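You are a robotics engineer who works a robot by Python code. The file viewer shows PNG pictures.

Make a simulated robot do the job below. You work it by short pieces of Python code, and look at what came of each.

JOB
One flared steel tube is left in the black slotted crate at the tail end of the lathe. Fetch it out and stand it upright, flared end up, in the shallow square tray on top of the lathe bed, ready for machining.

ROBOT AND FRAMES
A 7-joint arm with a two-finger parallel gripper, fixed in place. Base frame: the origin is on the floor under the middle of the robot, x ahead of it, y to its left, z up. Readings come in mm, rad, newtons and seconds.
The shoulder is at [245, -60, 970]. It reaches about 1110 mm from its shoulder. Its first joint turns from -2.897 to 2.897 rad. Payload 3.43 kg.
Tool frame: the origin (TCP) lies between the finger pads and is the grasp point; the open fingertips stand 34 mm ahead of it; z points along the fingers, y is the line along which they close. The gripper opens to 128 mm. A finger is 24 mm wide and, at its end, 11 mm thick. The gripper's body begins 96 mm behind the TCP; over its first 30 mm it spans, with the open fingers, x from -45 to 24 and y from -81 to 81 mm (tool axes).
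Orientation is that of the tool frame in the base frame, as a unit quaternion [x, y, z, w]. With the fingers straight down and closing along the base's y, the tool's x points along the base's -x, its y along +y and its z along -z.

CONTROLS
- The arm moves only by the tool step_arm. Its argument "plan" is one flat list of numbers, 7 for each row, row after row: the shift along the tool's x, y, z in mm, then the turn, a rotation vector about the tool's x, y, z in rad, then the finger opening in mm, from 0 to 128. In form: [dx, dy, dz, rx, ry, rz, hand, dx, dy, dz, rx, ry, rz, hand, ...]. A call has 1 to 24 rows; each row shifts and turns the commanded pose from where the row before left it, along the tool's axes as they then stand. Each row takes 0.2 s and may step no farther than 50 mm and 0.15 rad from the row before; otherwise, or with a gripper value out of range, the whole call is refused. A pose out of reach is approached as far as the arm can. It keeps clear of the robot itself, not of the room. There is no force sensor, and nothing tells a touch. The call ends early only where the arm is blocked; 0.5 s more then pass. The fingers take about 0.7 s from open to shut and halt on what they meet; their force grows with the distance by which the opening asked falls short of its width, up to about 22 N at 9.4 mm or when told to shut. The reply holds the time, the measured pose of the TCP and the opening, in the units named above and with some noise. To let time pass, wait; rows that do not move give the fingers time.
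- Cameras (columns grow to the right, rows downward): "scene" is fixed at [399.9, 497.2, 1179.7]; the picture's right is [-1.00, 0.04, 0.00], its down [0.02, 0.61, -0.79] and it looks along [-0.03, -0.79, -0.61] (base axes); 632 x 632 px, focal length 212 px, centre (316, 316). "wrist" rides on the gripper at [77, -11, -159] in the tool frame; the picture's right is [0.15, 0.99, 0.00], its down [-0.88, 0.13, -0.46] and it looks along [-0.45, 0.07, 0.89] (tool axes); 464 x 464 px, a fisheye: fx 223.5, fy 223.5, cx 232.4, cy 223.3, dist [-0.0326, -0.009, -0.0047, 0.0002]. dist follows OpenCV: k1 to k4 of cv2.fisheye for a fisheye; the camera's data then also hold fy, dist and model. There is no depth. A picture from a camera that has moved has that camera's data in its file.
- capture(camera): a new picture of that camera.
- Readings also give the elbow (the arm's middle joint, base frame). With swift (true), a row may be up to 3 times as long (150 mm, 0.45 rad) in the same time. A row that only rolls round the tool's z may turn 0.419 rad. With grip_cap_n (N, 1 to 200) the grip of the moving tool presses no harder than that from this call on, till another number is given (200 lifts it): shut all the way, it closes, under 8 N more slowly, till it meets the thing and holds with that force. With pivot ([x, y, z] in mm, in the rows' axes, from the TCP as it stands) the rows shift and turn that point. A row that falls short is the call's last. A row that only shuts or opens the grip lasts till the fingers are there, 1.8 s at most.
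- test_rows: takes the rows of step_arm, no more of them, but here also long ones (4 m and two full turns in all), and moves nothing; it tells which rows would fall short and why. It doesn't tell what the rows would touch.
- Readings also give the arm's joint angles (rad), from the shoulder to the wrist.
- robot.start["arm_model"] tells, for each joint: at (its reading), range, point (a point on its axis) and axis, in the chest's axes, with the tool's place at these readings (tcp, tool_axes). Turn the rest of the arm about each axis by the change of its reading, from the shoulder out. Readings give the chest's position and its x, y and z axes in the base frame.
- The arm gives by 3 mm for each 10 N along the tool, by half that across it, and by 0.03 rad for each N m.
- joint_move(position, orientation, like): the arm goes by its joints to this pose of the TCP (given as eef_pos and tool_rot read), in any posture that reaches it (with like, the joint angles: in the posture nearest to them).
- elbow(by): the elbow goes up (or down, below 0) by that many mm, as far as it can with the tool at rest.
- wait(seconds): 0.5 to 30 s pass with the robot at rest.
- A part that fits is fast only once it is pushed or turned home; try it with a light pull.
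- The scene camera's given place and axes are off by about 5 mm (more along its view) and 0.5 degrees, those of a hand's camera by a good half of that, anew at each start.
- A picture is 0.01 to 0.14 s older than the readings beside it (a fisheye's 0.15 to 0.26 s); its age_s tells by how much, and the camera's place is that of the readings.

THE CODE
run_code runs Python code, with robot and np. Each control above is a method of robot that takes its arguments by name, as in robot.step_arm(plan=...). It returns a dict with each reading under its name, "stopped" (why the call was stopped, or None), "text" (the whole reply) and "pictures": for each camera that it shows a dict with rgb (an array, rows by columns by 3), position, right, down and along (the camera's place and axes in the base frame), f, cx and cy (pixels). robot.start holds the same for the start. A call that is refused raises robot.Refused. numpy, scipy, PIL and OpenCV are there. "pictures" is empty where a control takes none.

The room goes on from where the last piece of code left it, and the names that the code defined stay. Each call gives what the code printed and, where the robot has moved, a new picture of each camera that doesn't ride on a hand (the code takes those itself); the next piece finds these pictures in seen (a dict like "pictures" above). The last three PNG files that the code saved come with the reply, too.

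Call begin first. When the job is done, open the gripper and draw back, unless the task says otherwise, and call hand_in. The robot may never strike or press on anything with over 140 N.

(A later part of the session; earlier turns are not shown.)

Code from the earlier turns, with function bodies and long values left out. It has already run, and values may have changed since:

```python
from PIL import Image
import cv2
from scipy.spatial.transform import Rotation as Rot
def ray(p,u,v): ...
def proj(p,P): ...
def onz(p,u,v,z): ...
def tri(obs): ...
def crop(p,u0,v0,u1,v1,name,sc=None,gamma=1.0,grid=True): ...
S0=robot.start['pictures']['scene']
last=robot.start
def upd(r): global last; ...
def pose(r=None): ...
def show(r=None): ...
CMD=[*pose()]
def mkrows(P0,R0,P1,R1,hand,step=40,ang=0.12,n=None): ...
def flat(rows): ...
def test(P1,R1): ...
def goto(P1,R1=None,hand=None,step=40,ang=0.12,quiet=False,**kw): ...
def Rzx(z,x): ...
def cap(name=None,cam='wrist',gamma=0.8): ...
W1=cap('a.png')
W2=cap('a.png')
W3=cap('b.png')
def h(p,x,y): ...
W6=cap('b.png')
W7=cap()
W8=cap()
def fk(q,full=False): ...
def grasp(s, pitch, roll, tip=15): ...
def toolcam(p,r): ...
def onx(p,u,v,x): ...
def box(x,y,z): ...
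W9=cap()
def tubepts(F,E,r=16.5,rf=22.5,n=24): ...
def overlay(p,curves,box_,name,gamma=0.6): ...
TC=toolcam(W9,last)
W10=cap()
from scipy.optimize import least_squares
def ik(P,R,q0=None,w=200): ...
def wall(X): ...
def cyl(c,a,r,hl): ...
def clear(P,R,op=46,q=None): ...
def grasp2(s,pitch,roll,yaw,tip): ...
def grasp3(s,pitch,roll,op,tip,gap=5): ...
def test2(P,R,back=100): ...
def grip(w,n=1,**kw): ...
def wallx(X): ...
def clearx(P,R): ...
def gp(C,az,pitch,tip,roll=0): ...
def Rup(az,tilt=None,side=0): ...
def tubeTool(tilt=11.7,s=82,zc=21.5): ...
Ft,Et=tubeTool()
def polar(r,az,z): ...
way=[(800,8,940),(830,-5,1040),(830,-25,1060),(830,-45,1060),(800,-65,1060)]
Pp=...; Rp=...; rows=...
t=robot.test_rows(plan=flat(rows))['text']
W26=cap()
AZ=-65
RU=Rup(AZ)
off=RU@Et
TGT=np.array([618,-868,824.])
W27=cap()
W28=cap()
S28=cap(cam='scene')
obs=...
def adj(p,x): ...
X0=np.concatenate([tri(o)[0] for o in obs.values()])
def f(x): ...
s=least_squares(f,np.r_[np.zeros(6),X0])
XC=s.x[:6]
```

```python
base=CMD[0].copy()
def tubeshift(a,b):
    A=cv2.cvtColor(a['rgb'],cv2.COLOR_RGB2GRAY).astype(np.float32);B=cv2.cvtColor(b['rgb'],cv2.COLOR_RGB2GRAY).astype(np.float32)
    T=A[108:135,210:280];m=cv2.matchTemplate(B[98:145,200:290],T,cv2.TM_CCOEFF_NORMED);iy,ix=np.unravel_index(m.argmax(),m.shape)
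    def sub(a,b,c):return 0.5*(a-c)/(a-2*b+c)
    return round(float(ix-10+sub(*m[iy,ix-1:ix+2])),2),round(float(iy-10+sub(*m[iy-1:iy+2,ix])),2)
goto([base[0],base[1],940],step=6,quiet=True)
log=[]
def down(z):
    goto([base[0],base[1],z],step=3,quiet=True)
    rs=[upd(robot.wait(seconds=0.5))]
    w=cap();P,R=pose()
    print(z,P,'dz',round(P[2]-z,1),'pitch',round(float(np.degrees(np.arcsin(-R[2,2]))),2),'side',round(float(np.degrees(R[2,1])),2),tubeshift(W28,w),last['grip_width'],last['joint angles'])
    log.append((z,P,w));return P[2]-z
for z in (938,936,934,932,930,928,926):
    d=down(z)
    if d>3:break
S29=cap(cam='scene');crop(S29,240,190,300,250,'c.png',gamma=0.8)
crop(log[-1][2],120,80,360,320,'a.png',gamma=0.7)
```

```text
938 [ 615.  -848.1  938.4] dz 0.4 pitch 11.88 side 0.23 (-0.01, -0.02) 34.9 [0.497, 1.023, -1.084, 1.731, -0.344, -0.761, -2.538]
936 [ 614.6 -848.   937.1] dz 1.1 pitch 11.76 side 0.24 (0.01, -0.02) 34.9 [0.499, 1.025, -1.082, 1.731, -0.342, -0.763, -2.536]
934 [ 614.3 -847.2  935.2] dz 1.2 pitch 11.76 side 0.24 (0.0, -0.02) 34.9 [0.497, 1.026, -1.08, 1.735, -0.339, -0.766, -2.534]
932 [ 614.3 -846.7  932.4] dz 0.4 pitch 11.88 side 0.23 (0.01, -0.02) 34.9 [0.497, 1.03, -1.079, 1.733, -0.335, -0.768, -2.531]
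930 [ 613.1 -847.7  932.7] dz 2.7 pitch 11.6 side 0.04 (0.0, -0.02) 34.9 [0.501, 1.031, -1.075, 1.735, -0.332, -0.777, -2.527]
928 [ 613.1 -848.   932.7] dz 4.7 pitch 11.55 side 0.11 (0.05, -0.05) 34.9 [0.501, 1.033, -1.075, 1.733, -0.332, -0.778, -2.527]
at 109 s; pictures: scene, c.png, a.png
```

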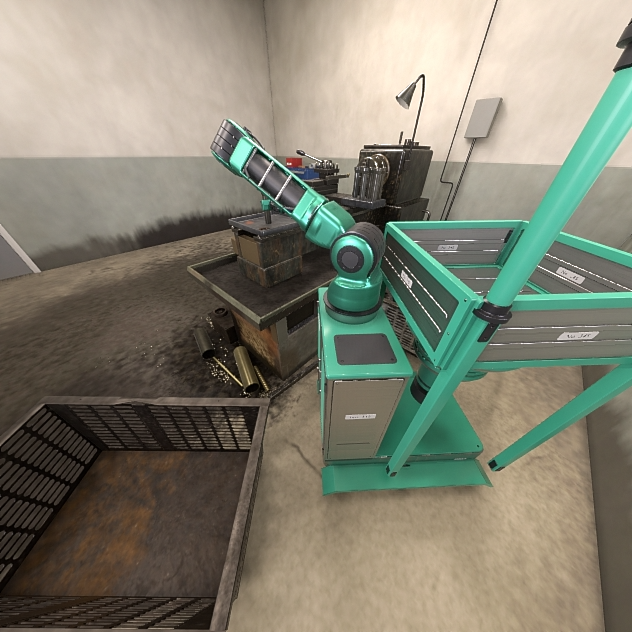

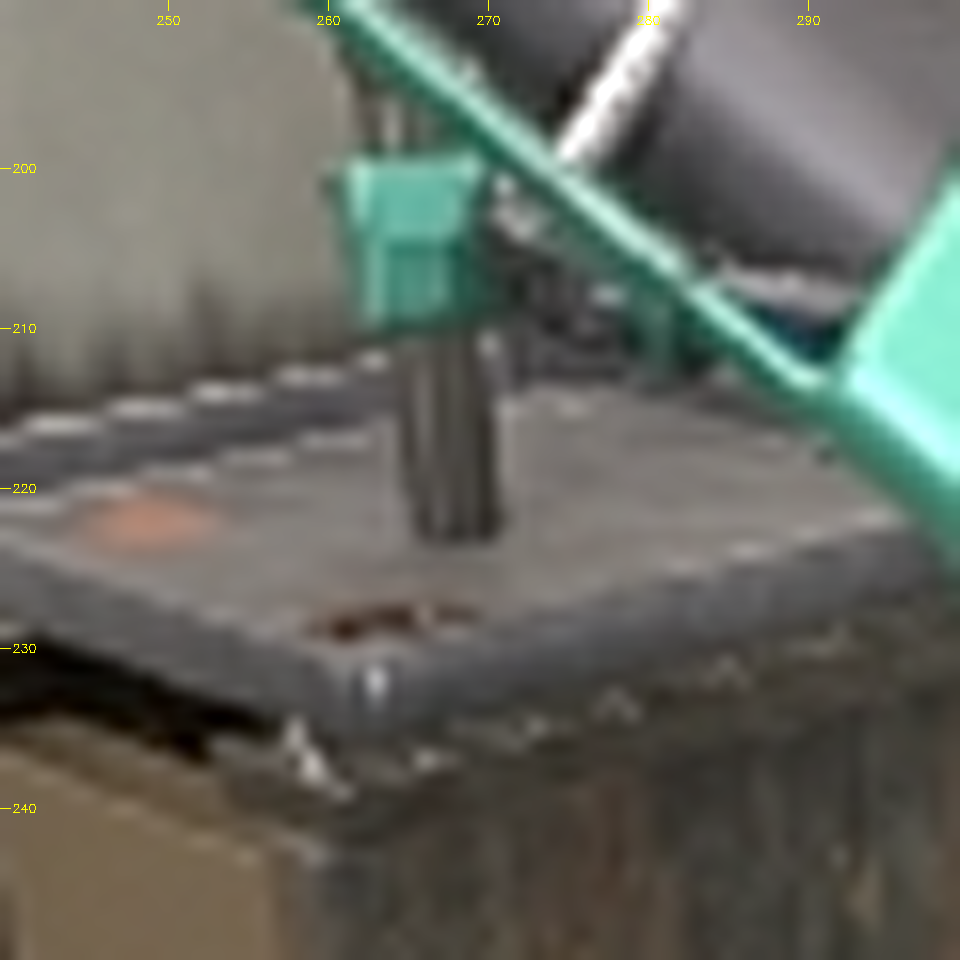

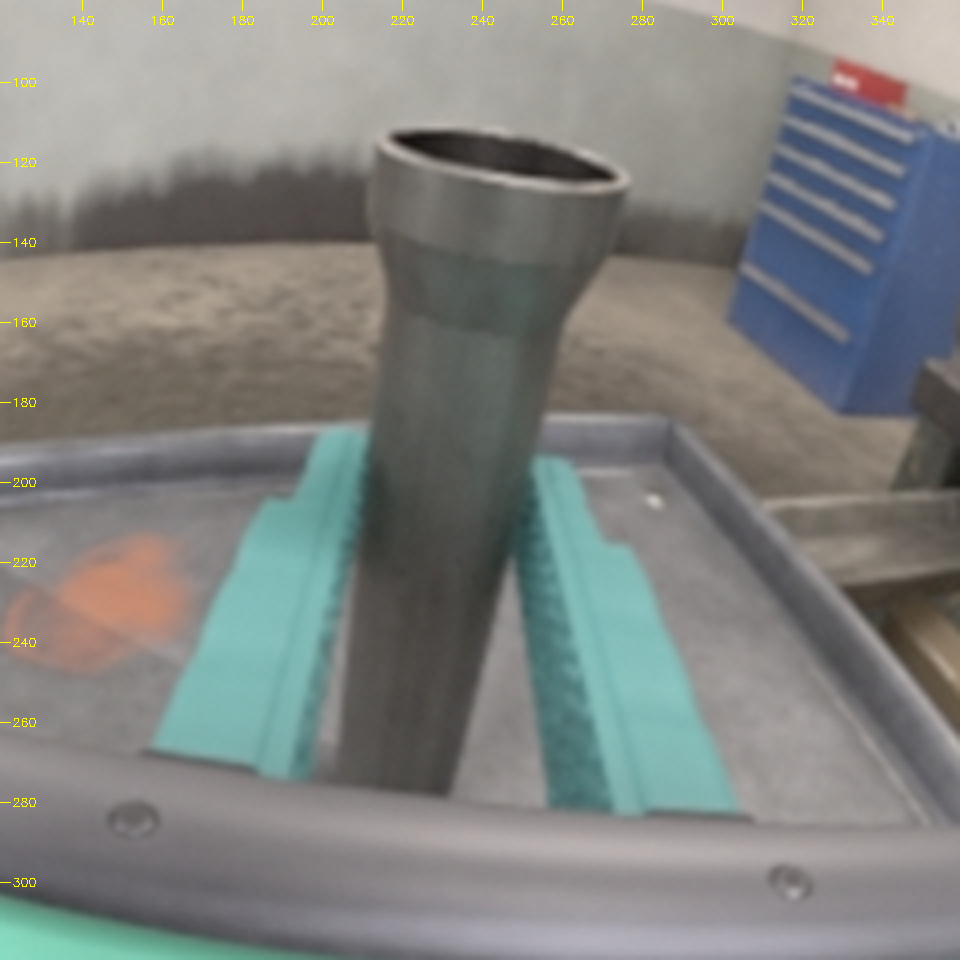

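```python
d=down(926.5)
if d>4.5:
    down(930.5)
    r=grip(40,2);print(r['grip_width'],r['eef_pos'])
    robot.wait(seconds=1)
    W30=cap();print(tubeshift(W28,W30))
    r=grip(50,2);print(r['grip_width'],r['eef_pos'])
    robot.wait(seconds=1)
    W31=cap();print(tubeshift(W28,W31))
    crop(W31,120,80,360,320,'a.png',gamma=0.7)
```

```text
926.5 [ 613.1 -847.8  932.7] dz 6.2 pitch 11.49 side 0.05 (0.09, -0.05) 34.9 [0.501, 1.033, -1.075, 1.735, -0.328, -0.778, -2.525]
930.5 [ 613.9 -848.1  932.4] dz 1.9 pitch 11.6 side 0.04 (0.07, -0.05) 34.9 [0.501, 1.031, -1.077, 1.733, -0.333, -0.775, -2.529]
40.0 [614.4, -849.4, 931.5]
(0.53, -0.81)
50.0 [614.4, -849.3, 931.4]
(1.19, -1.13)
at 115 s; pictures: scene, a.png
```

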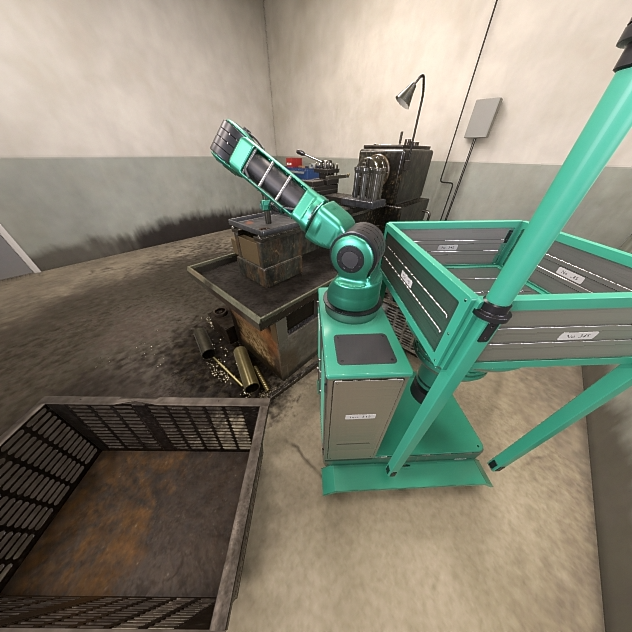

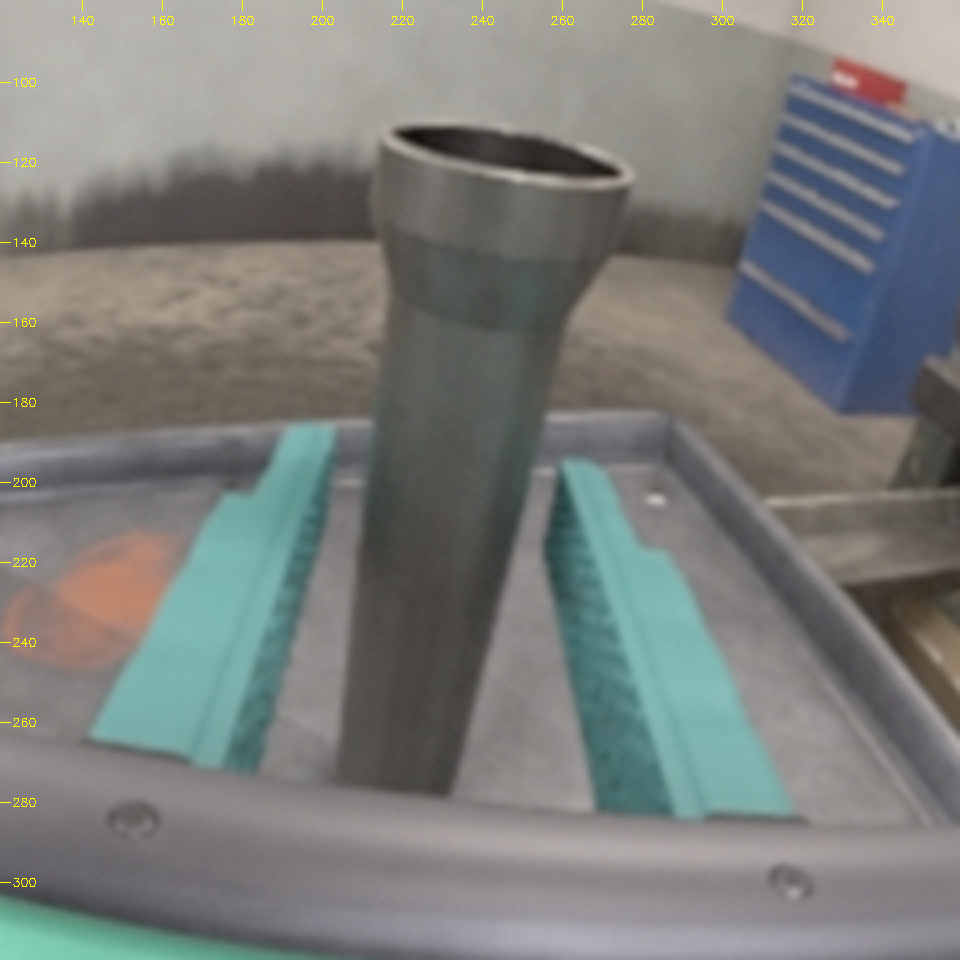

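```python
r=grip(90,1);r=grip(128,1);print(r['grip_width'])
P1=CMD[0]-RU[:,2]*110
test(P1,RU)
goto(P1,RU,step=15)
robot.wait(seconds=0.7)
W32=cap();crop(W32,0,0,464,464,'a.png',sc=2,gamma=0.8)
```

```text
128.1
every row is in reach
t 119.4 P [ 567.5 -752.   953.8] x [ 0.089 -0.18   0.98 ] z [ 0.417 -0.887 -0.201] grip 128.1 stopped None 
  q [0.372, 0.897, -1.18, 2.061, -0.497, -0.901, -2.745] elbow [572.8, -229.6, 1241.7]
  err [ 3.92  -0.703  0.993] [-0.004  0.003  0.004]
at 120 s; pictures: scene, a.png
```

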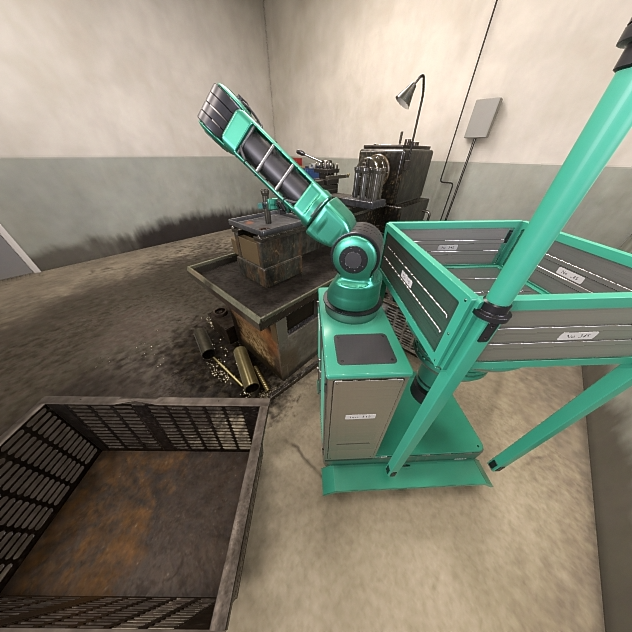

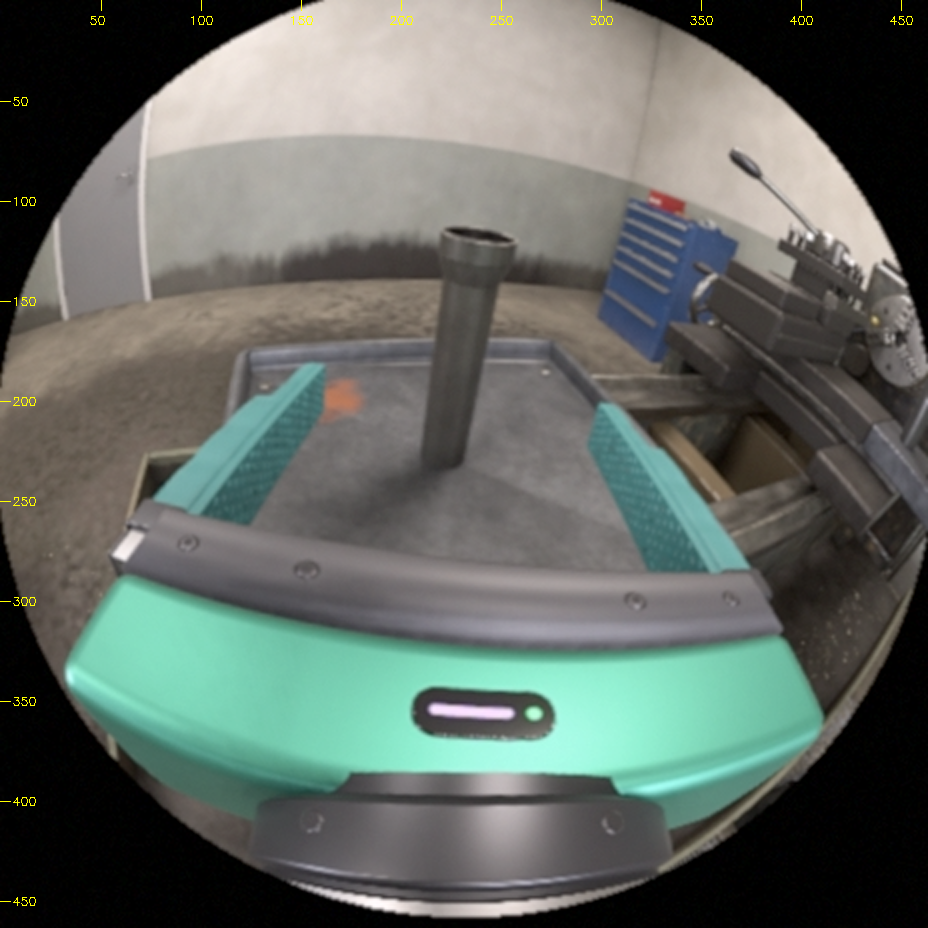

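```python
P2=np.array([545,-680,1060.]);R2=Rup(-65,np.radians(32))
rows=mkrows(*CMD,P2,R2,128,n=12);t=robot.test_rows(plan=flat(rows))['text'];print(t)
if t.startswith('every'): goto(P2,R2,step=15,ang=0.04)
robot.wait(seconds=4)
W33=cap();crop(W33,0,0,464,464,'a.png',sc=2,gamma=0.8)
S33=cap(cam='scene');crop(S33,215,165,325,260,'b.png',gamma=0.8)
d=np.abs(S33['rgb'].astype(int)-S0['rgb'].astype(int)).max(2)
Image.fromarray(np.clip(d*4,0,255).astype(np.uint8)).save('c.png')
```

```text
every row is in reach
t 122.3 P [ 548.5 -679.5 1062.6] x [ 0.232 -0.48   0.846] z [ 0.36  -0.766 -0.533] grip 128.1 stopped None 
  q [0.113, 0.536, -1.468, 2.021, -0.623, -0.14, -2.936] elbow [475.1, -128.8, 1358.4]
  err [3.5 0.5 2.6] [0.001 0.006 0.006]
at 126 s; pictures: scene, a.png, b.png, c.png
```

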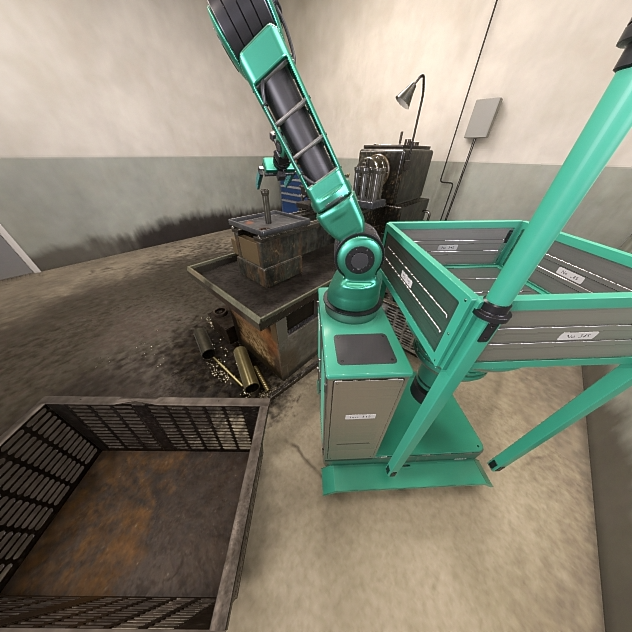

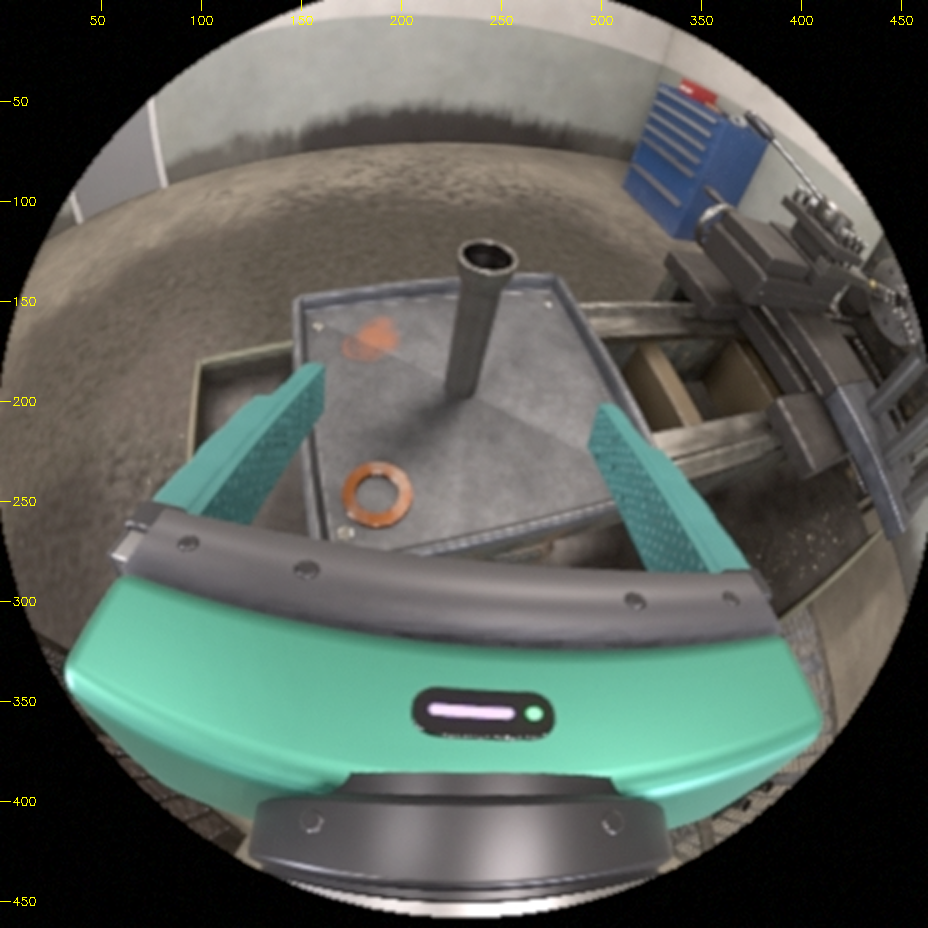

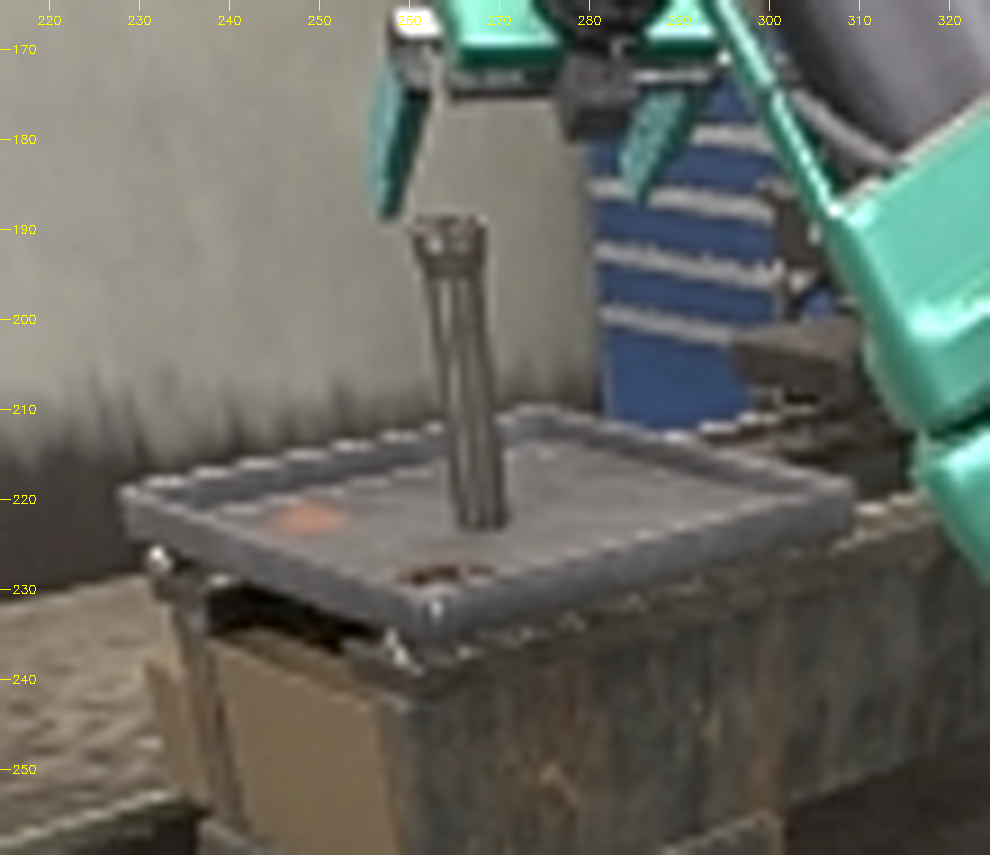

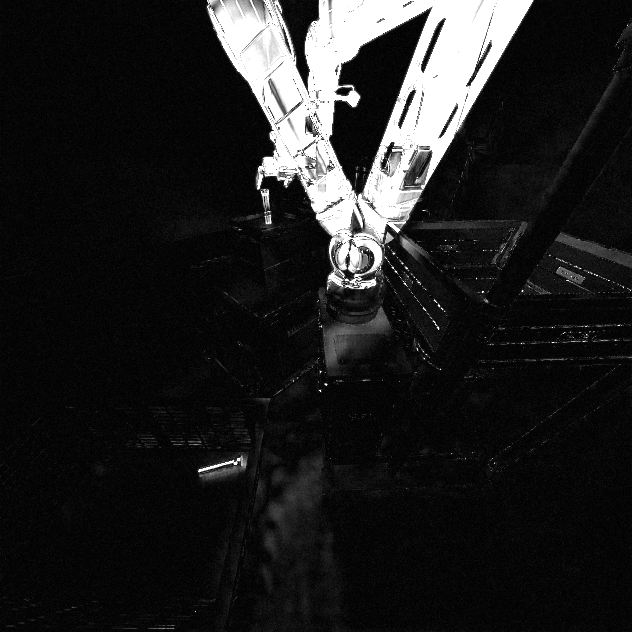

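Request:
hand_in()

```text
Handed in.
```

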